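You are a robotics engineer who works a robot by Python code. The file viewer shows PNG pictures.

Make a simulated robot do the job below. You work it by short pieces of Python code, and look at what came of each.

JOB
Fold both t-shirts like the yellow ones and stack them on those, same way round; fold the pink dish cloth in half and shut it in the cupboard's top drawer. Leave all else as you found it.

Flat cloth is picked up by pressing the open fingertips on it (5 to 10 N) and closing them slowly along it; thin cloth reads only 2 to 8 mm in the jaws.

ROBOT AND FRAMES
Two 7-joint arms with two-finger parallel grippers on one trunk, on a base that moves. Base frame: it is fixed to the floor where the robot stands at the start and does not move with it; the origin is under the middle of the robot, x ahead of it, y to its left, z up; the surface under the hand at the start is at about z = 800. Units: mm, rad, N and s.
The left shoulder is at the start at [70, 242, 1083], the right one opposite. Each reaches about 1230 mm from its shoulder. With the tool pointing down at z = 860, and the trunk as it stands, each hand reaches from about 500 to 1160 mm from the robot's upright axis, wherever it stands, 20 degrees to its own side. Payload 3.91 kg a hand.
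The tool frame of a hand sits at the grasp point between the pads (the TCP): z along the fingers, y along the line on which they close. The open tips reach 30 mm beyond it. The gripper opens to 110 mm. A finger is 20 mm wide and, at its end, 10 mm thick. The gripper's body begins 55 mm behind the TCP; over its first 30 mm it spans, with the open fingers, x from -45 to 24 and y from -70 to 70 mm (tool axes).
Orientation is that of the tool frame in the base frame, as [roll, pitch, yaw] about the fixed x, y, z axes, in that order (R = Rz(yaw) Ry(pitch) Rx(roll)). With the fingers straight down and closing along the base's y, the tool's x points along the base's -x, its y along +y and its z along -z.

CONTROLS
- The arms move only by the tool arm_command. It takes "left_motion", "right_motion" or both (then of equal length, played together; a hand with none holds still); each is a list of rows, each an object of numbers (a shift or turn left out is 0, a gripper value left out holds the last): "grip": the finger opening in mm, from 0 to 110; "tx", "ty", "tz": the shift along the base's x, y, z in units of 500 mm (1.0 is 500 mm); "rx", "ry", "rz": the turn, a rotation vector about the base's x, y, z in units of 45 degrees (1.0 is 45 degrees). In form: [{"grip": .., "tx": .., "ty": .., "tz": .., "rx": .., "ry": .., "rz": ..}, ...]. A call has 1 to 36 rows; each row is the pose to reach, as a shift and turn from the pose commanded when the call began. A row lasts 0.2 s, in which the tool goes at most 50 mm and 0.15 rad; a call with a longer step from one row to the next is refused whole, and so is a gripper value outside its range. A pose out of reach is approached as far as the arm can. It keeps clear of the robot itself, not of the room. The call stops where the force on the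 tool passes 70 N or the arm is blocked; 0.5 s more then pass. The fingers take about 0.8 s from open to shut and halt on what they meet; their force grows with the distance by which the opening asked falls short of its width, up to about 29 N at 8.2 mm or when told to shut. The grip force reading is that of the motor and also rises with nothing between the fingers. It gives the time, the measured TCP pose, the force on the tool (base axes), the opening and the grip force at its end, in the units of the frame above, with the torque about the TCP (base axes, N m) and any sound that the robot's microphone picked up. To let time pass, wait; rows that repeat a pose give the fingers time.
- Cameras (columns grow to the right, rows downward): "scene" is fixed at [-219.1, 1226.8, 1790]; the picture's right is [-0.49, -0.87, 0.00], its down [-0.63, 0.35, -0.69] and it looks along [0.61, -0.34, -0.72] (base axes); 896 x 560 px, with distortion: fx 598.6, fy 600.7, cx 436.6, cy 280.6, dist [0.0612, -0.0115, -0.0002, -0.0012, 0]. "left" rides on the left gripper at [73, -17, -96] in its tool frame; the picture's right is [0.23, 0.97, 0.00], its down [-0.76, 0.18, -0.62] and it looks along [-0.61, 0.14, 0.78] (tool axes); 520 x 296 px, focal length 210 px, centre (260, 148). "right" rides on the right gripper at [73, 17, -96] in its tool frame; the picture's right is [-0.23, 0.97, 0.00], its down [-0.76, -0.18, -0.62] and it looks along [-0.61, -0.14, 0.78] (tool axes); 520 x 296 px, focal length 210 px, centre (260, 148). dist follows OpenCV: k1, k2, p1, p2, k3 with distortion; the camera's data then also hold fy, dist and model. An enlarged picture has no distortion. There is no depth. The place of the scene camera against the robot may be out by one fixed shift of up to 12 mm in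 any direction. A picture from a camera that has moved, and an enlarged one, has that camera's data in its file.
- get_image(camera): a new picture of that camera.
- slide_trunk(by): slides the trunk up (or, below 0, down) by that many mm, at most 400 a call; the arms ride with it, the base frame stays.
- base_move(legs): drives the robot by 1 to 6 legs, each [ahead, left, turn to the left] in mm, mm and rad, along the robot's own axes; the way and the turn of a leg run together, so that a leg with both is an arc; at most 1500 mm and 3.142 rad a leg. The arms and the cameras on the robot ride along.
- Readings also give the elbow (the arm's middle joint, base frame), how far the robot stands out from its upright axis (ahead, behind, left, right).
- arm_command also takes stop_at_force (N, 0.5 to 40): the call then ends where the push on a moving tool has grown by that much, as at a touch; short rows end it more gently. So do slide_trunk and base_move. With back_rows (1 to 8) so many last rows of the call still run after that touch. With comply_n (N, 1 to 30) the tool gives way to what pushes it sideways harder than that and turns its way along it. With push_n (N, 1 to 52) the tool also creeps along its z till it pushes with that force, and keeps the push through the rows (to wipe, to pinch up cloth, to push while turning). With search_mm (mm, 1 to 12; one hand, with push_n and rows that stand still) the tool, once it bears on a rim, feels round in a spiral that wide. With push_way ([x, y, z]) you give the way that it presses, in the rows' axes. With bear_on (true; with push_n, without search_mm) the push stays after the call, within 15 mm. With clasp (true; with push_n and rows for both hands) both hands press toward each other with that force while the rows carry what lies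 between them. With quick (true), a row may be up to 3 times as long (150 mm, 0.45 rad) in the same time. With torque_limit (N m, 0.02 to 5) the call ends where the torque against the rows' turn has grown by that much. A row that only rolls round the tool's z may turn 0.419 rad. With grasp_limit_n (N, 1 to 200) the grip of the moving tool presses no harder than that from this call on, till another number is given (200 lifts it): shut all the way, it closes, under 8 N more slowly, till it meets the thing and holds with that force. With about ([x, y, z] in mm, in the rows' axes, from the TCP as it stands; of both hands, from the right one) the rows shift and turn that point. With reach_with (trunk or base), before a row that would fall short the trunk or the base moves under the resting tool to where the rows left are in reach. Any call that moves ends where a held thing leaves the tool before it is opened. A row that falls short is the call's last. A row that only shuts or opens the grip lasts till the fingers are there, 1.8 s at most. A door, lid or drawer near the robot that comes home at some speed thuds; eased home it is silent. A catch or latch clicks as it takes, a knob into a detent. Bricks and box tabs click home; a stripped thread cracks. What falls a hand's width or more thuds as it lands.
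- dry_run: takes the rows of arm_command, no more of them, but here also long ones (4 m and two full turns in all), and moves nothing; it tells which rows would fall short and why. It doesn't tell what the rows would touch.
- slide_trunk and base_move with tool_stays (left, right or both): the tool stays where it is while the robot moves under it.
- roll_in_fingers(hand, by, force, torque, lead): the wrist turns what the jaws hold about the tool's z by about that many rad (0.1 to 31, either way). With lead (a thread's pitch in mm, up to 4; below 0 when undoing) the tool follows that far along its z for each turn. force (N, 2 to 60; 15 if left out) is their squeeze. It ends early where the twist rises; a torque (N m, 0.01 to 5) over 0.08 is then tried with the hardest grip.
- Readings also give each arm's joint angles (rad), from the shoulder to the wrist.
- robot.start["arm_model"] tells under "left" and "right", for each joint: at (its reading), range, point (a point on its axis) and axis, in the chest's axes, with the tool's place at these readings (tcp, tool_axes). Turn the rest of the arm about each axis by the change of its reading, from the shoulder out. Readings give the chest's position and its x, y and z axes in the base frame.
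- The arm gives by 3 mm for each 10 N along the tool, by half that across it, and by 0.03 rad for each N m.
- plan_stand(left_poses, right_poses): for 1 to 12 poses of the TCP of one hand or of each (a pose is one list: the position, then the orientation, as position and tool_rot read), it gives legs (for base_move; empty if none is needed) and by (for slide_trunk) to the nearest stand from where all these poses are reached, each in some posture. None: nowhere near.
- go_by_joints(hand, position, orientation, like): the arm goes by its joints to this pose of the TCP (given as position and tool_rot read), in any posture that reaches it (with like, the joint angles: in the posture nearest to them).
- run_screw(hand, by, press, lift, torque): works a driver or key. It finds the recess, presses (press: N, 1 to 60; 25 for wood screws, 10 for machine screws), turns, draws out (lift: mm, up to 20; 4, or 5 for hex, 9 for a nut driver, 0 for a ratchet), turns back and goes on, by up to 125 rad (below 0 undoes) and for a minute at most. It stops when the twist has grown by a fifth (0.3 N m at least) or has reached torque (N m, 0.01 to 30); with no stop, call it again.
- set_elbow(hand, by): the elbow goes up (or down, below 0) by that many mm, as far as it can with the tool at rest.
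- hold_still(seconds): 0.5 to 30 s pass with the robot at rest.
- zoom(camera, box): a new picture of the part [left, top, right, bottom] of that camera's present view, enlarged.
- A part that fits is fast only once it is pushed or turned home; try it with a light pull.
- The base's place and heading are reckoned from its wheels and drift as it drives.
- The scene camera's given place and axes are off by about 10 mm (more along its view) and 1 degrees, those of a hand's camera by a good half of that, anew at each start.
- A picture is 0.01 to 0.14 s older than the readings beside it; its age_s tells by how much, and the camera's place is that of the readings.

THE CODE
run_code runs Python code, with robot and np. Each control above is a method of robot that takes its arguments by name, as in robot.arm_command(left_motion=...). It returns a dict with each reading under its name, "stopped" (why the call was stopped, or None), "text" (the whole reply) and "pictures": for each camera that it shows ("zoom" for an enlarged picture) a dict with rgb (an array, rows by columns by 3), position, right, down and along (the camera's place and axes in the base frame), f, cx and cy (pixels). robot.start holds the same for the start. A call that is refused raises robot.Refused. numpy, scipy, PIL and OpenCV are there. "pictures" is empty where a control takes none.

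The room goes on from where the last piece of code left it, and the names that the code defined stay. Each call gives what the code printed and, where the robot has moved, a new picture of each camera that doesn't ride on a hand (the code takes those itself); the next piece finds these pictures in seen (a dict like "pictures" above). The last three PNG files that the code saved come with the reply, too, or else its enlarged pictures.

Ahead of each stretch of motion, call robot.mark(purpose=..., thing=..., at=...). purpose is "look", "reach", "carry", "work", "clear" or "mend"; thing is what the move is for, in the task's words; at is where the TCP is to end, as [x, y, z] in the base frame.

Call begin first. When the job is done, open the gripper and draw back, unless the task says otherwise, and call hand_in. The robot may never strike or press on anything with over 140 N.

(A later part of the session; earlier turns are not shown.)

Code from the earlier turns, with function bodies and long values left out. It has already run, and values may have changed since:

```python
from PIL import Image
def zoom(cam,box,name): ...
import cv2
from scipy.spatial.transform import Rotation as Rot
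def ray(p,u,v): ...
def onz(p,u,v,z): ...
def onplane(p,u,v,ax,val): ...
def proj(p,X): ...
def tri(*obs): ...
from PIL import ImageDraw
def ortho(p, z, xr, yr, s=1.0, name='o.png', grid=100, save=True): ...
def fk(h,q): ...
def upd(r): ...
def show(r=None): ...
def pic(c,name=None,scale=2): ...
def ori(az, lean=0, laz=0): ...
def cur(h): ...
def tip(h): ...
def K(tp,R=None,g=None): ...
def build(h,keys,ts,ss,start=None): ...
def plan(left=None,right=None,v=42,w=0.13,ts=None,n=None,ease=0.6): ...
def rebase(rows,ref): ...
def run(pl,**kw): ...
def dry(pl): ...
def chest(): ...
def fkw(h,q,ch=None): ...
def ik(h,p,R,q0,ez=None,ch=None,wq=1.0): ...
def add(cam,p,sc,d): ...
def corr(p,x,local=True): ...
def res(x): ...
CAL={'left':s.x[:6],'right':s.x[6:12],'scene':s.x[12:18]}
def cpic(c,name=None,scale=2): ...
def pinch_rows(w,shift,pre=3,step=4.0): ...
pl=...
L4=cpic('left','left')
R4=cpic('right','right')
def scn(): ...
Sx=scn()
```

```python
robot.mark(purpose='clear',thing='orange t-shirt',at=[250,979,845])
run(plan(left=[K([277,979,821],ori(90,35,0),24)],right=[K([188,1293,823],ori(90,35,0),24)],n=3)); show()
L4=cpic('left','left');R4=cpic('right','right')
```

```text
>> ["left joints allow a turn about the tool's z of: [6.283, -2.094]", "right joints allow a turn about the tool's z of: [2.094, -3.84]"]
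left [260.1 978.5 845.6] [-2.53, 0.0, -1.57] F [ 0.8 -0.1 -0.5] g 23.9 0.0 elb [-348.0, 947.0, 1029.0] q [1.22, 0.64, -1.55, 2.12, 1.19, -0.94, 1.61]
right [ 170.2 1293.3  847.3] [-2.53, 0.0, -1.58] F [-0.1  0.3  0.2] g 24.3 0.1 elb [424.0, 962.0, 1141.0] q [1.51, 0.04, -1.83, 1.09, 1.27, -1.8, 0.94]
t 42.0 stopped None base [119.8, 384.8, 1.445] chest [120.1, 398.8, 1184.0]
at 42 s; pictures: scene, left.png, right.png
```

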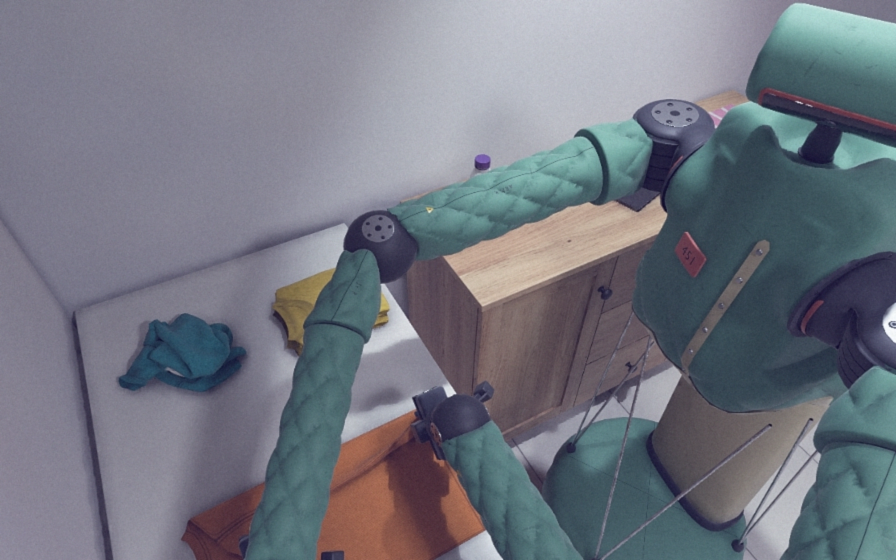

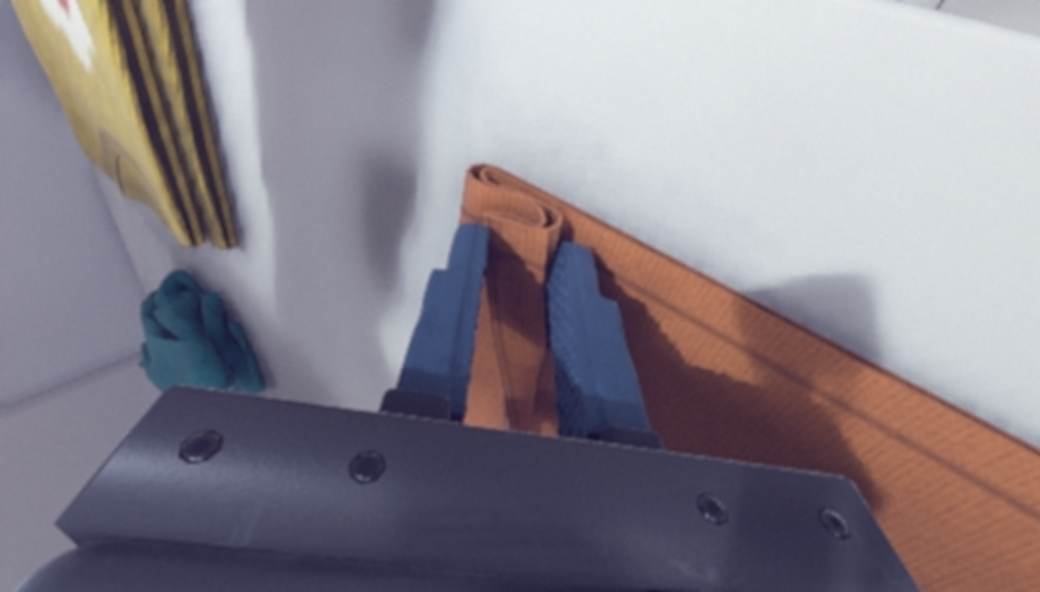

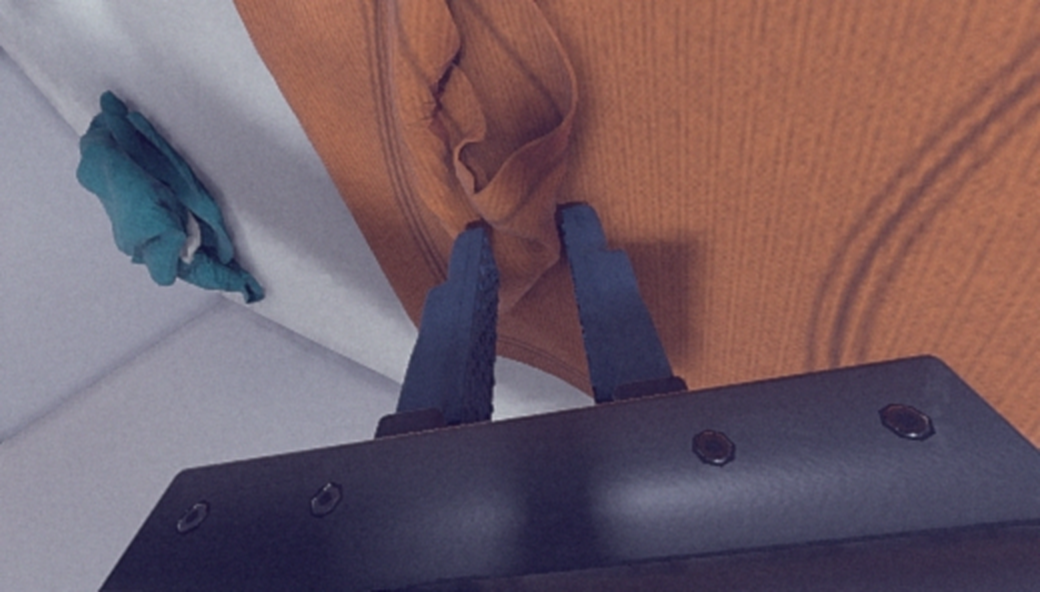

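```python
def czoom(cam,box,name):
    p=robot.zoom(camera=cam,box=box)['pictures']['zoom']
    if name: Image.fromarray(p['rgb']).save(name+'.png')
    return corr(p,CAL[cam])
def orthoV(p,y,xr,zr,s,name,grid=10,ax=1):
    # vertical plane (ax=1: y const, horizontal axis x; ax=0: x const, horizontal axis y)
    W=int((xr[1]-xr[0])*s);H=int((zr[1]-zr[0])*s)
    xs=xr[0]+(np.arange(W)+.5)/s; zs=zr[1]-(np.arange(H)+.5)/s
    Z,X=np.meshgrid(zs,xs,indexing='ij');Y=np.full(X.size,y)
    q=proj(p,np.stack([X.ravel(),Y,Z.ravel()] if ax==1 else [Y,X.ravel(),Z.ravel()],1));q[q[:,2]<1,:2]=-10
    I=Image.fromarray(cv2.remap(p['rgb'],q[:,0].reshape(H,W).astype('f4'),q[:,1].reshape(H,W).astype('f4'),cv2.INTER_CUBIC))
    d=ImageDraw.Draw(I,'RGBA')
    for x in range(int(np.ceil(xr[0]/grid)*grid),int(xr[1])+1,grid):
        c=(x-xr[0])*s;d.line([c,0,c,H],fill=(255,255,0,70));d.text((c+2,2),'%d'%x,fill=(255,0,0))
    for z in range(int(np.ceil(zr[0]/grid)*grid),int(zr[1])+1,grid):
        c=(zr[1]-z)*s;d.line([0,c,W,c],fill=(255,255,0,70));d.text((2,c+1),'%d'%z,fill=(255,0,0))
    I.save(name+'.png')
Zl=czoom('left',[210,65,320,150],'z1')
orthoV(Zl,966,(240,340),(780,850),9,'o1')
ortho(R4,812,(120,330),(1170,1430),3.5,'o2.png',grid=20)
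```

```text
at 42 s; pictures: z1.png, o1.png, o2.png
```

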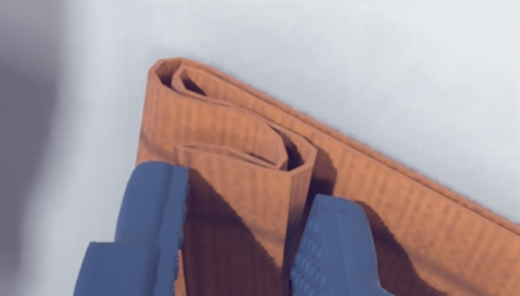

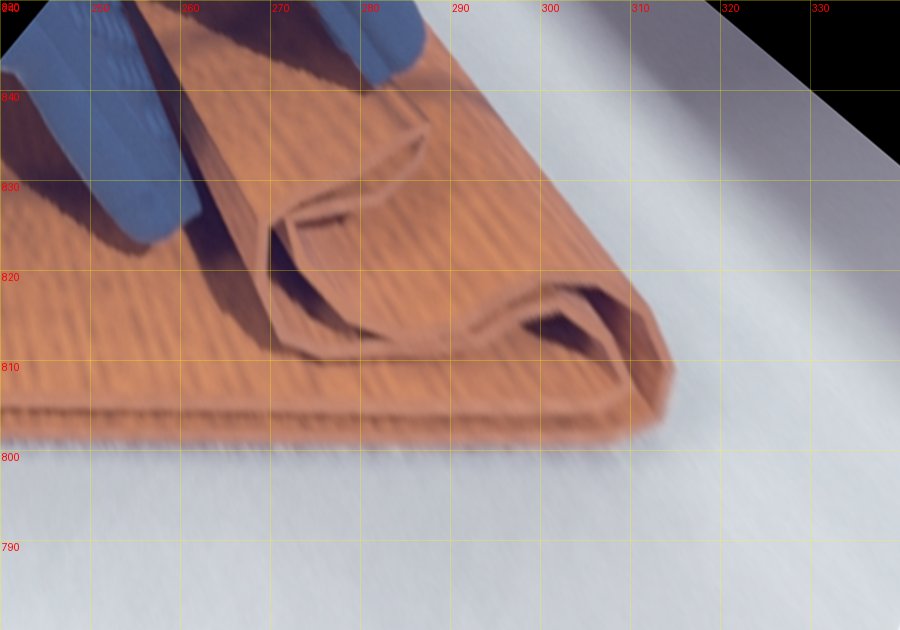

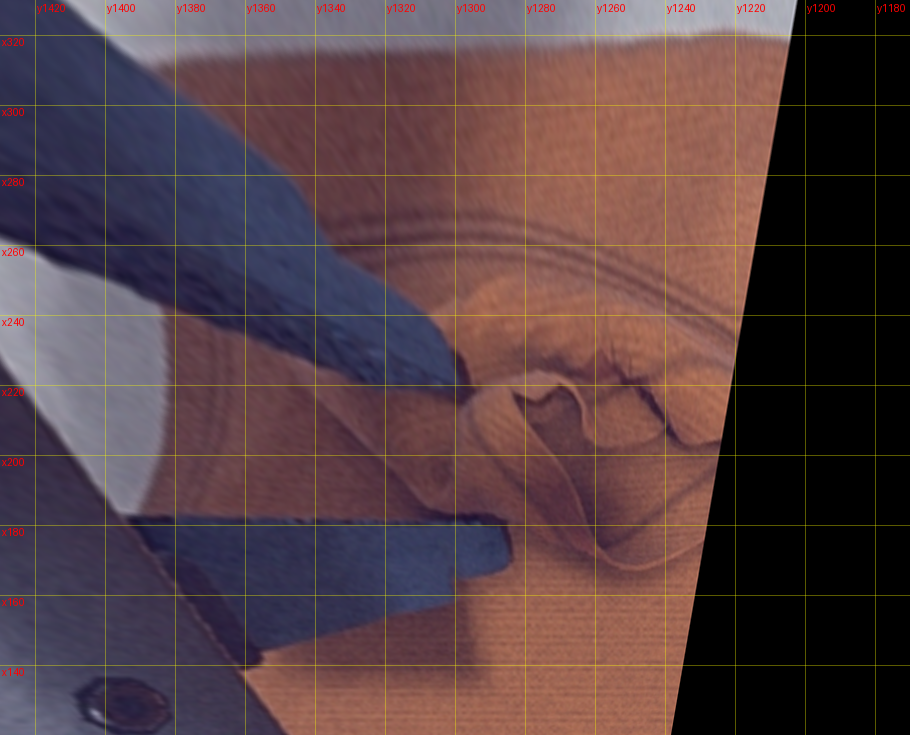

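```python
robot.mark(purpose='work',thing='orange t-shirt, smooth the folded edge',at=[215,979,880])
run(plan(left=[K([281,981,827],ori(90,15,0),34),K([278,981,816],ori(90)),K([250,981,812]),K([218,981,811]),K([200,981,870])],
         right=[K([200,1290,830],ori(90,15,0),34),K([205,1288,817],ori(90)),K([170,1288,813]),K([125,1288,811]),K([130,1270,880])],v=20)); show()
L4=cpic('left','left');R4=cpic('right','right')
```

```text
>> ["left joints allow a turn about the tool's z of: [4.538, -1.396]", "right joints allow a turn about the tool's z of: [2.094, -3.84]"]
left [200.4 981.2 900.7] [3.14, -0.0, -1.57] F [ 0.4  0.  -0.3] g 33.9 0.1 elb [-297.0, 992.9, 1144.0] q [1.49, 0.55, -1.66, 2.1, 1.44, -1.49, 1.69]
right [ 130.8 1270.1  909.6] [3.14, 0.0, -1.57] F [0.3 0.2 0.1] g 32.3 0.1 elb [520.0, 943.0, 1130.0] q [1.47, 0.22, -1.55, 1.31, 1.47, -1.53, 0.96]
t 46.7 stopped None base [119.8, 384.8, 1.443] chest [121.1, 398.8, 1183.8]
at 47 s; pictures: scene, left.png, right.png
```

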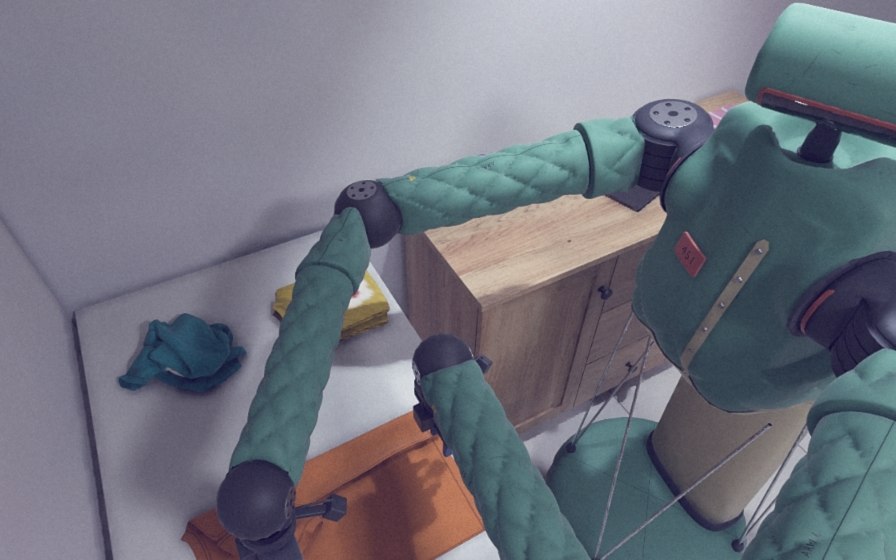

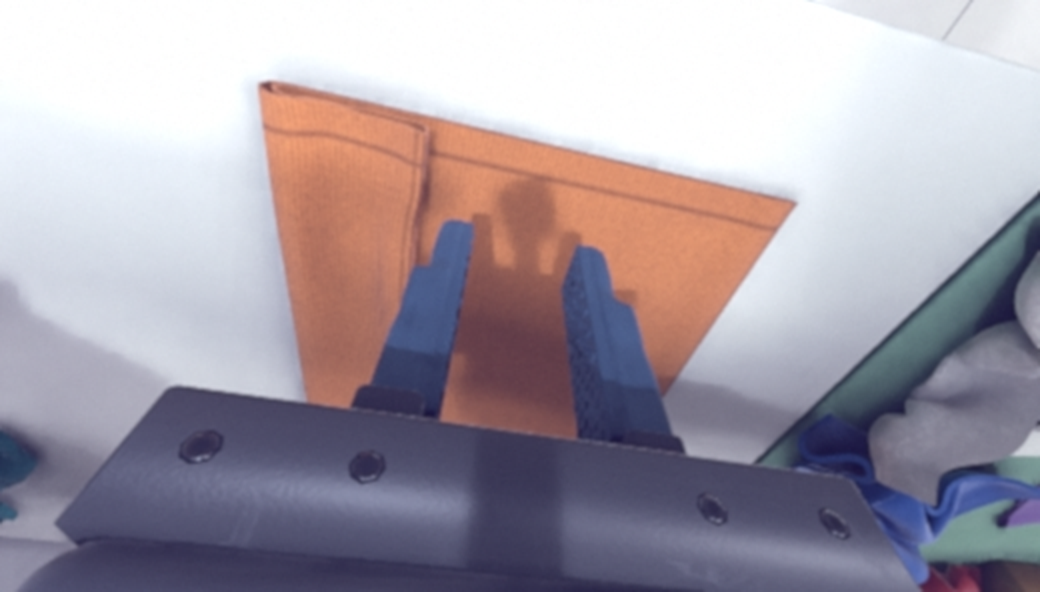

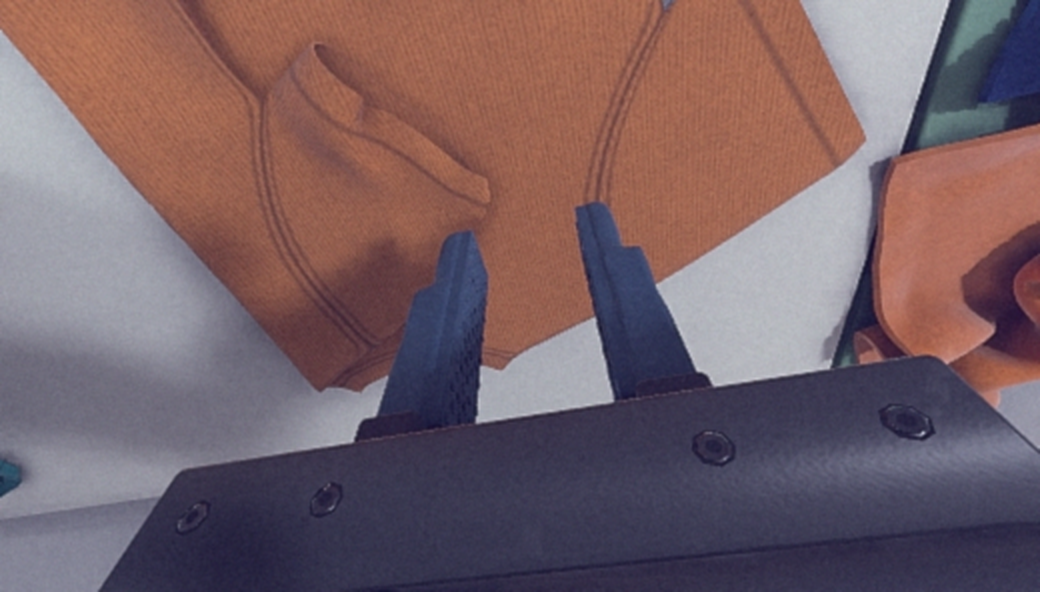

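```python
for k,b in dict(Lhem=(796,202),fold=(260,84),flap=(430,127),foldmid=(305,400)).items(): print(k,onz(L4,b[0]/2,b[1]/2,805 if k=='Lhem' else 809))
for k,b in dict(Ltip=(865,140),Lpit=(665,12),Lcol=(502,369),foldfar=(322,391),foldmid=(0,30),rtip=(490,190),pit=(258,100)).items(): print(k,onz(R4,b[0]/2,b[1]/2,805 if k[0]=='L' else 809))
robot.mark(purpose='reach',thing='orange t-shirt, left side',at=[86,979,875])
pl=plan(left=[K([50,1010,885],ori(90),32),K([-25,1150,885]),K([-2,1297,845])],
        right=[K([215,1235,890],ori(90),32),K([215,1060,890]),K([86,979,845])],v=42)
dry(pl)
```

```text
Lhem [ 65.6 965.9 805. ]
fold [314.4 965.9 809. ]
flap [245.1 967.9 809. ]
foldmid [ 315.4 1175.7  809. ]
Ltip [ -27.1 1298.   805. ]
Lpit [  63.5 1225.6  805. ]
Lcol [ 178.  1410.3  805. ]
foldfar [ 306.5 1397.7  809. ]
foldmid [ 316.9 1172.   809. ]
rtip [ 149.9 1279.6  809. ]
pit [ 235.3 1217.2  809. ]
dry 19 rows: every row is in reach
at 47 s; pictures: scene
```

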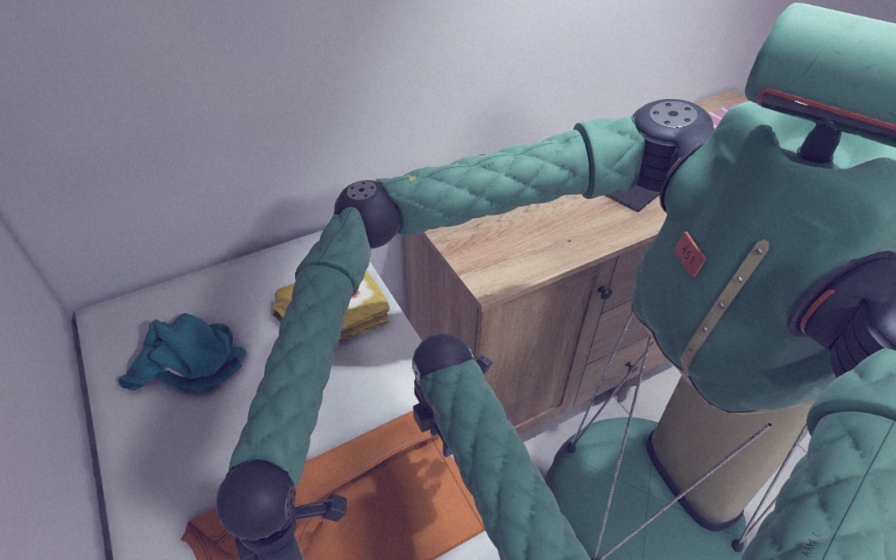

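```python
run(plan(left=[K([50,1010,885],ori(90),32),K([-25,1150,885]),K([2,1280,850]),K([5,1292,813])],
        right=[K([215,1235,890],ori(90),32),K([215,1060,890]),K([102,983,850]),K([91,979,813])],v=42)); show()
L4=cpic('left','left');R4=cpic('right','right')
```

```text
>> ["left joints allow a turn about the tool's z of: [3.84, -2.094]", "right joints allow a turn about the tool's z of: [1.745, -4.538]"]
left [   4.9 1292.7  841.9] [-3.14, -0.0, -1.57] F [0.  0.  0.1] g 30.9 0.0 elb [-368.0, 960.0, 1132.0] q [1.46, 0.69, -1.67, 1.48, 1.49, -1.39, 0.93]
right [ 90.7 979.  843.4] [-3.14, -0.0, -1.57] F [0.3 0.2 0.3] g 32.3 0.1 elb [586.0, 908.9, 1075.0] q [1.36, 0.35, -1.64, 1.99, 1.33, -1.52, 1.52]
t 51.1 stopped None base [119.8, 384.8, 1.445] chest [120.3, 399.1, 1183.5]
at 51 s; pictures: scene, left.png, right.png
```

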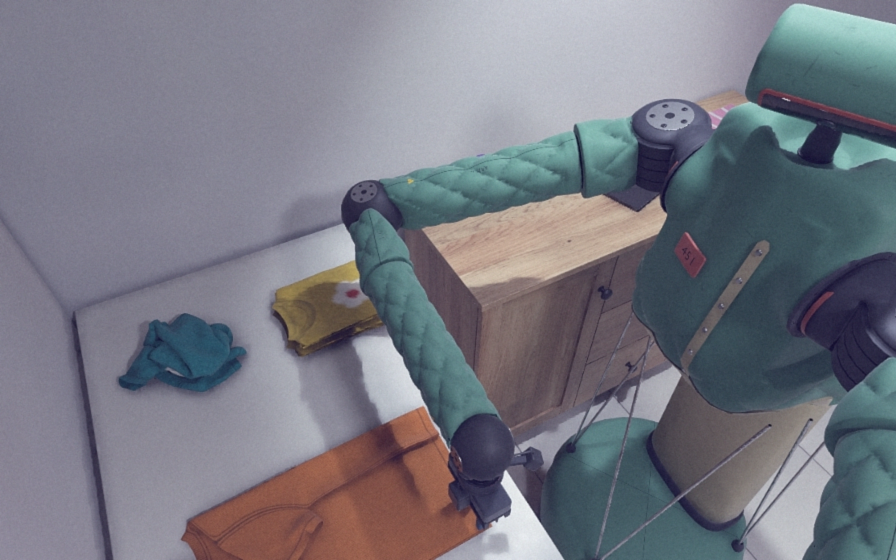

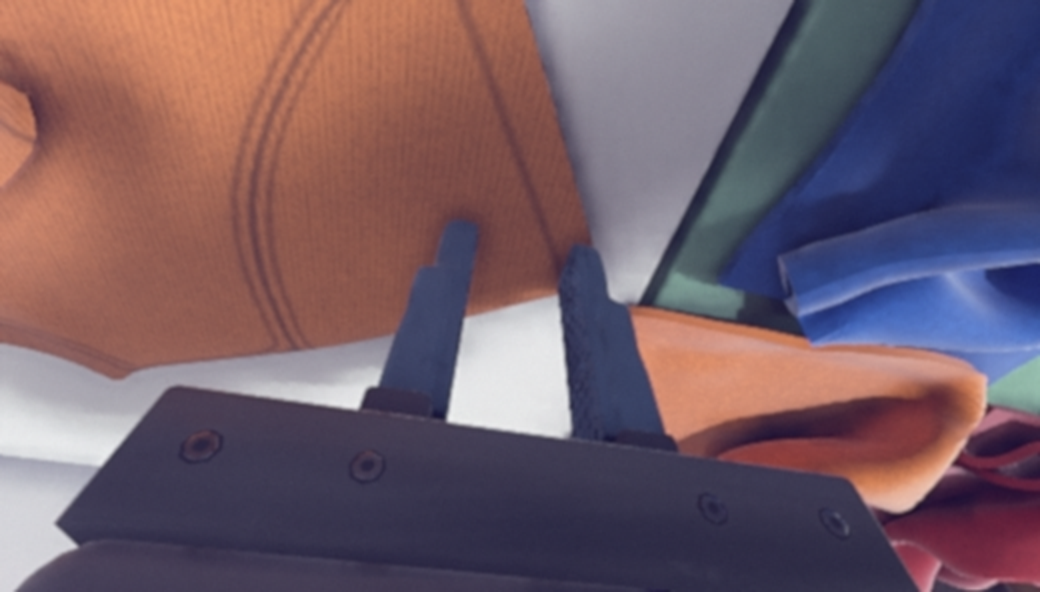

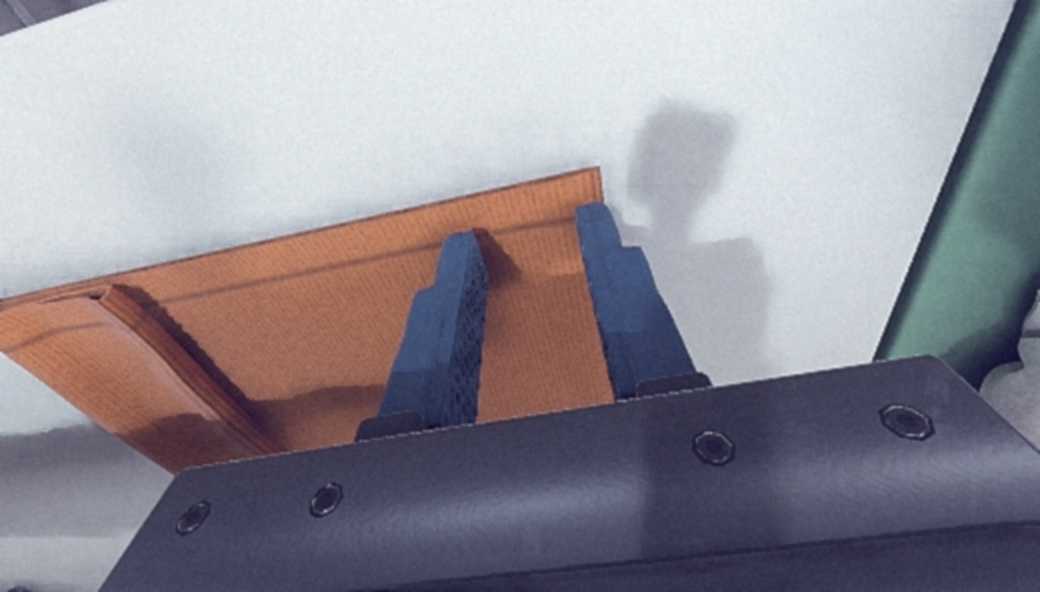

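```python
robot.mark(purpose='work',thing='orange t-shirt, pinch left side',at=[104,979,833])
r=upd(robot.arm_command(left_motion=pinch_rows(32,[14,0],pre=7),right_motion=pinch_rows(32,[14,0],pre=7),push_n=7)); show()
L4=cpic('left','left');R4=cpic('right','right')
```

```text
left [  18.7 1292.3  832.8] [3.14, 0.0, -1.57] F [0.  0.  6.4] g 3.8 11.8 elb [-356.0, 965.0, 1124.0] q [1.44, 0.66, -1.66, 1.47, 1.48, -1.39, 0.95]
right [104.9 978.9 832.7] [-3.14, -0.0, -1.57] F [-1.3  0.1  7.1] g 3.9 29.4 elb [600.0, 902.0, 1068.0] q [1.35, 0.38, -1.65, 2.0, 1.31, -1.51, 1.5]
t 54.7 stopped None base [119.8, 384.8, 1.443] chest [120.4, 397.0, 1183.6]
at 55 s; pictures: scene, left.png, right.png
```

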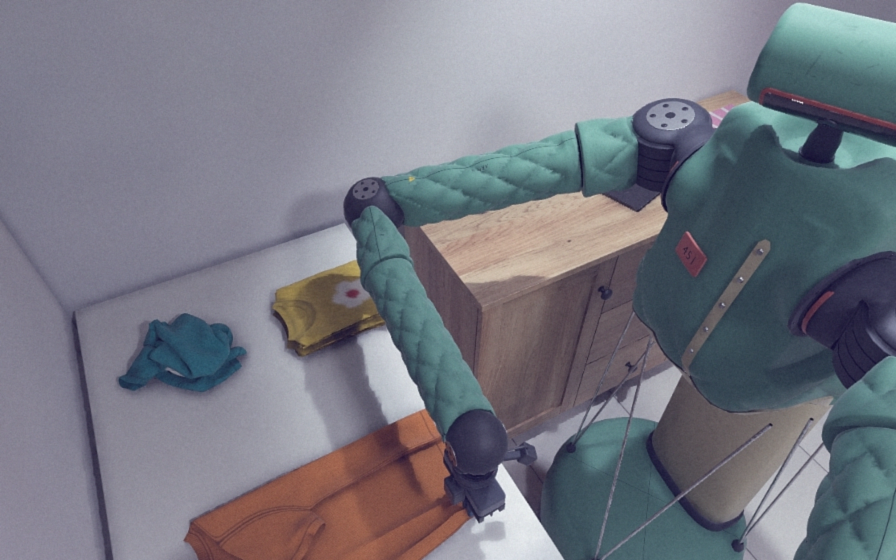

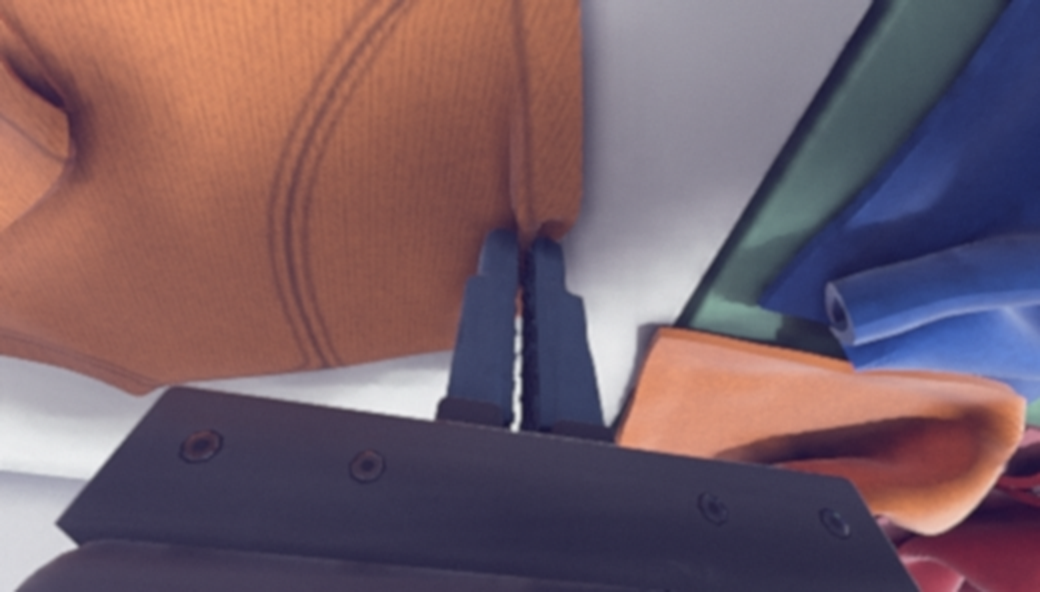

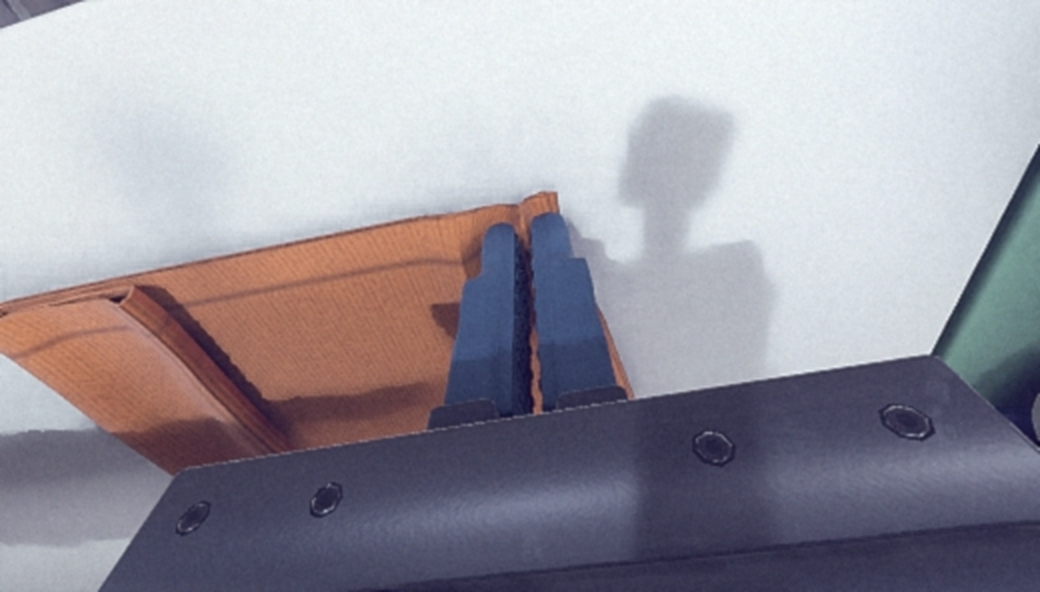

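```python
robot.mark(purpose='work',thing='orange t-shirt, fold left side in',at=[283,1292,850])
pl=plan(right=[K([109,979,820],ori(90)),K([124,979,834],ori(90,5,180)),K([143,979,839],ori(90,15,180)),K([165,979,833],ori(90,26,180)),K([182,979,818],ori(90,35,180))],
        left=[K([33,1292,848],ori(90)),K([77,1292,893],ori(90,5,180)),K([138,1292,915],ori(90,15,180)),K([213,1292,890],ori(90,26,180)),K([265,1292,827],ori(90,35,180))],v=26)
run(pl); show()
L4=cpic('left','left');R4=cpic('right','right')
```

```text
>> ["left joints allow a turn about the tool's z of: [4.014, -1.92]", "right joints allow a turn about the tool's z of: [1.92, -4.014]"]
left [ 282.8 1292.3  849.3] [2.53, -0.0, -1.58] F [ 0.3 -0.1 -0.4] g 3.6 11.1 elb [-17.0, 1018.0, 1148.0] q [1.52, 0.02, -1.87, 0.97, 1.4, -1.83, 1.07]
right [199.6 978.6 839.9] [2.53, 0.0, -1.58] F [0.2 0.8 0.7] g 3.9 29.2 elb [760.0, 759.0, 1011.0] q [1.13, 0.76, -1.44, 2.11, 1.43, -1.01, 1.15]
t 59.7 stopped None base [119.8, 384.8, 1.443] chest [125.6, 398.1, 1185.5]
at 60 s; pictures: scene, left.png, right.png
```

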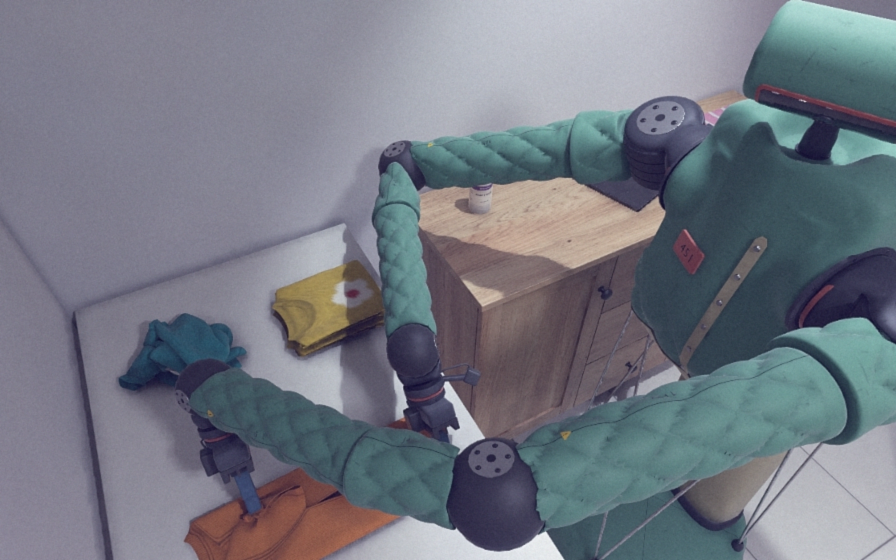

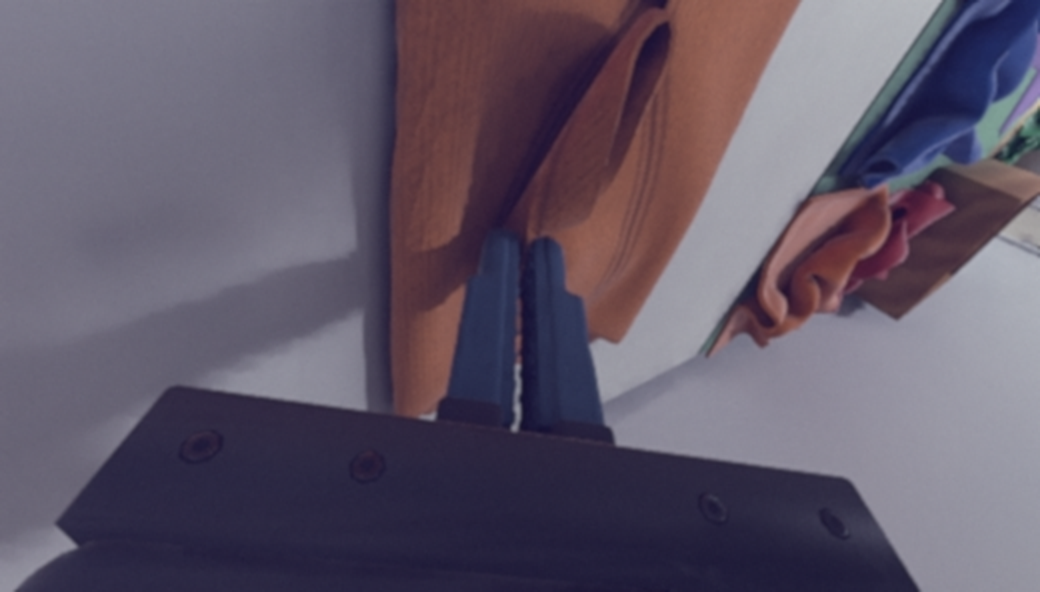

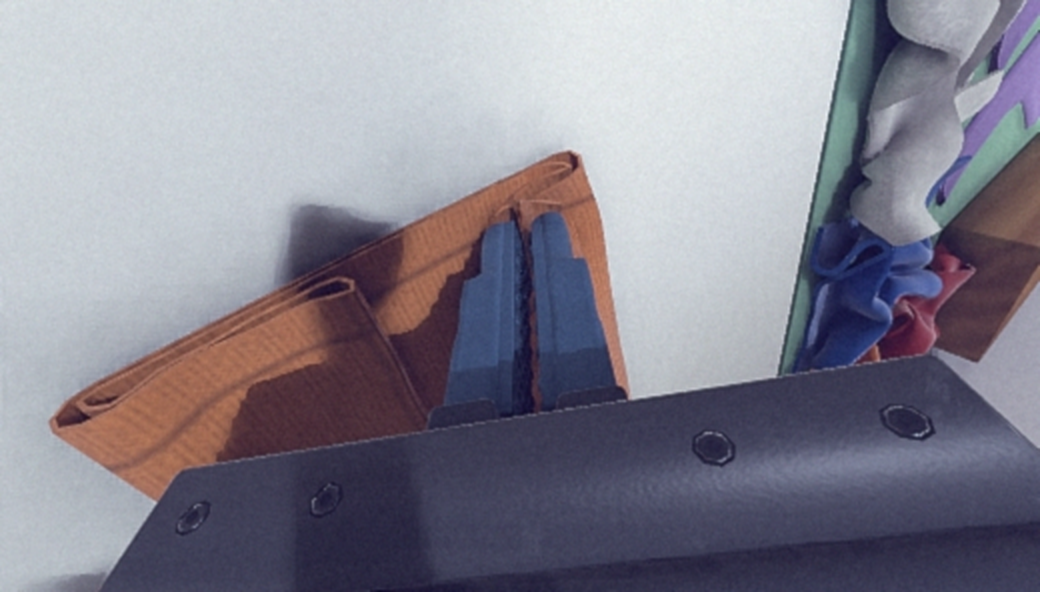

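```python
for k,b in dict(foldL=(581,155),foldR=(51,424),flapR=(353,281),foldLmid=(627,392)).items(): print(k,onz(R4,b[0]/2,b[1]/2,809))
for k,b in dict(foldLfar=(622,341),foldLmid=(800,0),foldL2=(715,178),foldRfar=(394,414),foldRmid=(397,0)).items(): print(k,onz(L4,b[0]/2,b[1]/2,809))
Zl=czoom('right',[220,60,330,145],'z1')
orthoV(Zl,966,(120,220),(780,850),9,'o1')
```

```text
foldL [149.4 963.5 809. ]
foldR [307.4 960.  809. ]
flapR [236.9 964.4 809. ]
foldLmid [ 142.9 1104.1  809. ]
foldLfar [ 137.1 1405.8  809. ]
foldLmid [ 136.1 1203.8  809. ]
foldL2 [ 128.4 1283.2  809. ]
foldRfar [ 303.6 1388.2  809. ]
foldRmid [ 307.9 1228.6  809. ]
at 60 s; pictures: z1.png, o1.png
```

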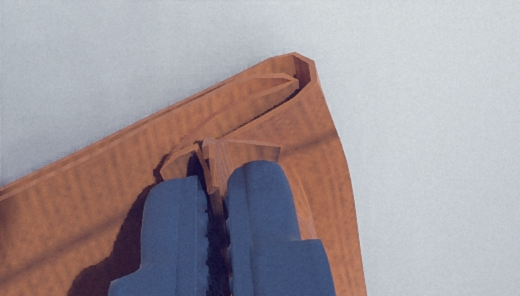

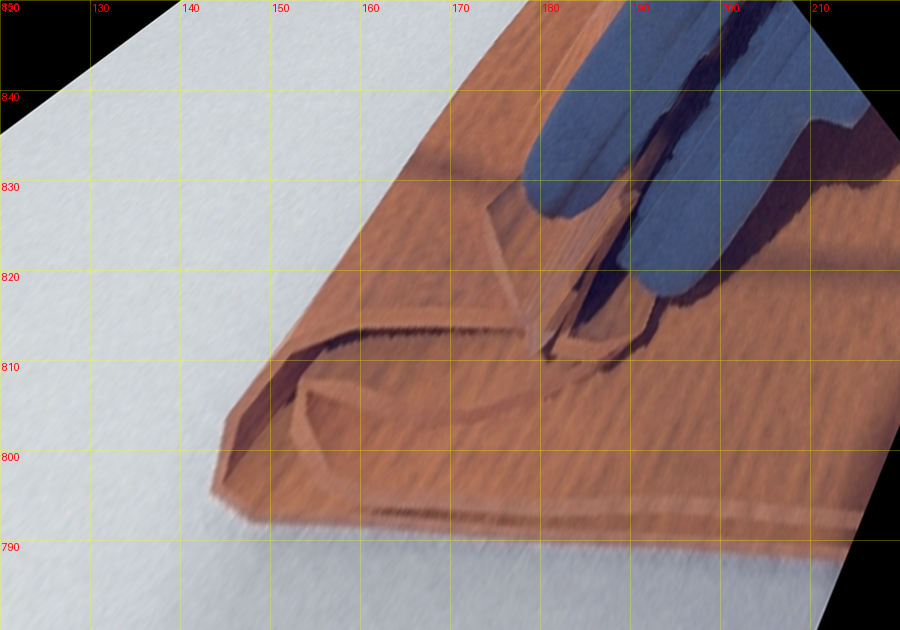

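```python
robot.mark(purpose='work',thing='orange t-shirt, smooth the folded edge',at=[255,979,910])
run(plan(right=[K([184,979,823],ori(90,30,180),26),K([180,980,828],ori(90,12,180),34),K([183,980,818],ori(90,3,0)),K([213,980,817],ori(90,12,0)),K([245,980,818],ori(90,15,0)),K([265,979,885],ori(90))],
         left=[K([268,1292,832],ori(90,30,180),26),K([256,1290,838],ori(90,12,180),34),K([251,1288,826],ori(90,3,0)),K([288,1288,825],ori(90,12,0)),K([328,1288,824],ori(90,15,0)),K([300,1260,900],ori(90))],v=20,
         ts=[0,2,2.5,2,2,2.5,4])); show()
L4=cpic('left','left');R4=cpic('right','right')
```

```text
Traceback (most recent call last):
  File "code28", line 3, in <module>
    run(plan(right=[K([184,979,823],ori(90,30,180),26),K([180,980,828],ori(90,12,180),34),K([183,980,818],ori(90,3,0)),K([213,980,817],ori(90,12,0)),K([245,980,818],ori(90,15,0)),K([265,979,885],ori(90))],
        ~~~~^^^^^^^^^^^^^^^^^^^^^^^^^^^^^^^^^^^^^^^^^^^^^^^^^^^^^^^^^^^^^^^^^^^^^^^^^^^^^^^^^^^^^^^^^^^^^^^^^^^^^^^^^^^^^^^^^^^^^^^^^^^^^^^^^^^^^^^^^^^^^^^^^^^^^^^^^^^^^^^^^^^^^^^^^^^^^^^^^^^^^^^^^^^^^^^^^
  File "code11", line 55, in plan
    out={h:build(h,ks,ts,ss) for h,ks in H.items()}
           ~~~~~^^^^^^^^^^^^
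  File "code11", line 23, in build
    T=PchipInterpolator(ts,np.array(T))(ss);V=PchipInterpolator(ts,np.array(V))(ss)
      ~~~~~~~~~~~~~~~~~^^^^^^^^^^^^^^^^
ValueError: `x` must be strictly increasing sequence.
at 60 s; pictures: none, as the robot has not moved
```

```python
run(plan(right=[K([184,979,823],ori(90,30,180),26),K([180,980,828],ori(90,12,180),34),K([183,980,818],ori(90,3,0)),K([213,980,817],ori(90,12,0)),K([245,980,818],ori(90,15,0)),K([265,979,885],ori(90))],
         left=[K([268,1292,832],ori(90,30,180),26),K([256,1290,838],ori(90,12,180),34),K([251,1288,826],ori(90,3,0)),K([288,1288,825],ori(90,12,0)),K([328,1288,824],ori(90,15,0)),K([300,1260,900],ori(90))],v=22,
         ts=np.cumsum([0,2,2.5,2,2,2.2,4]))); show()
L4=cpic('left','left');R4=cpic('right','right')
```

```text
>> ["left joints allow a turn about the tool's z of: [4.014, -1.745]", "right joints allow a turn about the tool's z of: [1.745, -4.189]"]
left [ 299.2 1260.   929.3] [-3.14, -0.0, -1.57] F [0.4 0.2 0. ] g 34.6 0.1 elb [-152.0, 1025.0, 1157.0] q [1.52, 0.27, -1.6, 1.32, 1.53, -1.51, 1.18]
right [264.3 979.2 915.9] [-3.14, 0.0, -1.57] F [0.  0.2 0.4] g 33.8 0.1 elb [739.0, 818.0, 1127.0] q [1.44, 0.69, -1.58, 2.16, 1.42, -1.55, 1.34]
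t 64.7 stopped None base [119.8, 384.8, 1.443] chest [124.4, 398.2, 1184.7]
at 65 s; pictures: scene, left.png, right.png
```

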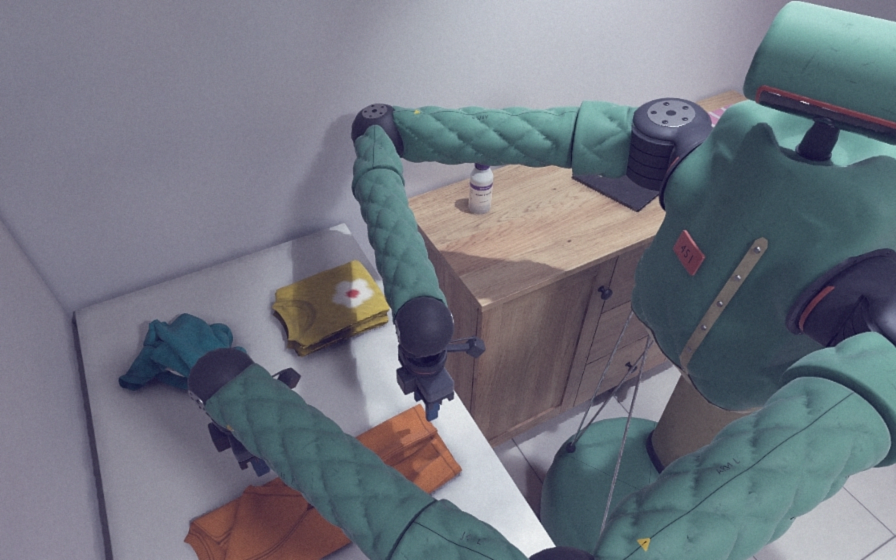

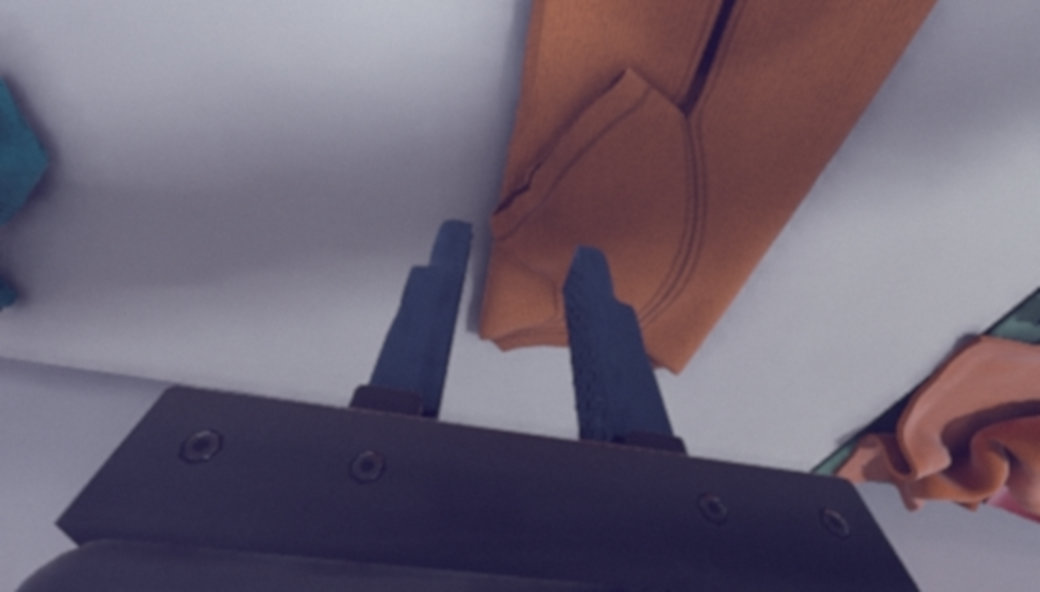

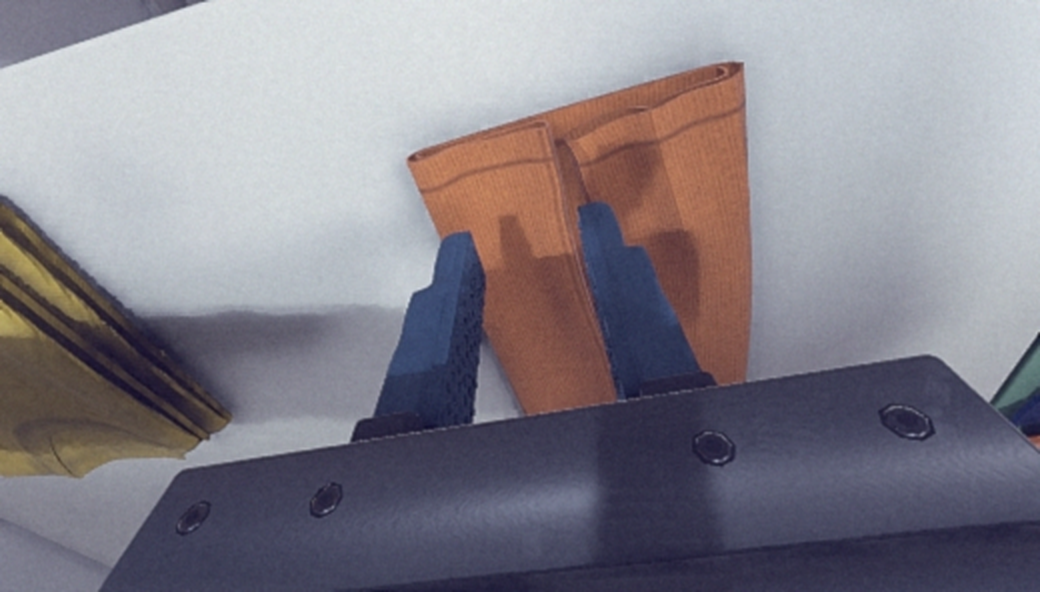

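```python
for k,b in dict(foldL=(743,63),foldR=(408,159),flapR=(547,122),foldLmid=(748,380),foldRmid=(526,413)).items(): print(k,onz(R4,b[0]/2,b[1]/2,809))
for k,b in dict(foldLfar=(676,374),foldLmid=(936,0),foldRfar=(481,335),foldRmid=(533,0),col=(503,351),tip=(492,218)).items(): print(k,onz(L4,b[0]/2,b[1]/2,811))
def ori2(az,lx=0,ly=0):
    # lean lx: fingers point toward +x by lx deg; ly: toward +y
    return Rot.from_euler('x',ly,degrees=True)*Rot.from_euler('y',-lx,degrees=True)*ori(az)
print(ori2(0,20,10).apply([0,0,1])*100)
pl=plan(left=[K([175,993,830],ori2(0,15)),K([175,1009,803]),K([175,1170,930],ori2(0,15,-5)),K([175,1351,835],ori2(0,15,-20)),K([175,1420,825],ori2(0,15,10))],
        right=[K([285,993,830],ori2(180,-15)),K([285,1009,803]),K([285,1170,930],ori2(180,-15,-5)),K([285,1351,835],ori2(180,-15,-20)),K([285,1420,825],ori2(180,-15,10))])
dry(pl)
```

```text
foldL [165.1 961.6 809. ]
foldR [319.  966.8 809. ]
flapR [250.5 965.7 809. ]
foldLmid [ 143.4 1176.8  809. ]
foldRmid [ 308.7 1175.9  809. ]
foldLfar [ 149.6 1396.6  811. ]
foldLmid [ 147.4 1157.7  811. ]
foldRfar [ 300.7 1390.2  811. ]
foldRmid [ 311.  1194.6  811. ]
col [ 282.5 1402.4  811. ]
tip [ 309.6 1298.4  811. ]
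[ 34.2  16.3 -92.5]
dry 43 rows: every row is in reach
at 65 s; pictures: scene
```

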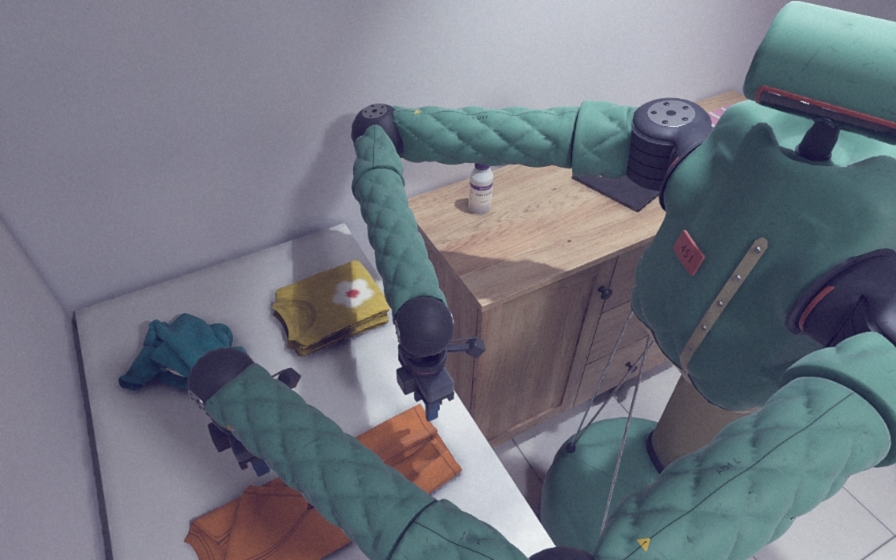

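```python
robot.mark(purpose='reach',thing='orange t-shirt, hem',at=[180,993,848])
run(plan(left=[K([185,1170,900],ori2(50,8),40),K([175,1020,865],ori2(8,15)),K([189,993,819],ori2(0,15))],
        right=[K([300,985,885],ori2(130,-8),40),K([305,995,860],ori2(172,-15)),K([296,997,819],ori2(180,-15))])); show()
L4=cpic('left','left');R4=cpic('right','right')
```

```text
>> ["left joints allow a turn about the tool's z of: [2.967, -3.316]", "right joints allow a turn about the tool's z of: [3.491, -2.443]"]
left [181.3 992.7 849. ] [3.14, 0.26, -3.14] F [ 0.2  0.4 -0.1] g 37.6 0.1 elb [-366.0, 955.9, 1096.0] q [1.38, 0.68, -1.66, 2.13, 1.31, -1.21, 0.02]
right [304.1 996.8 846.9] [3.14, 0.26, -0.0] F [0.2 0.2 0.6] g 39.8 0.2 elb [790.0, 753.0, 1088.0] q [1.32, 0.83, -1.58, 2.1, 1.43, -1.25, -0.44]
t 69.9 stopped None base [119.8, 384.8, 1.443] chest [123.1, 396.6, 1183.6]
at 70 s; pictures: scene, left.png, right.png
```

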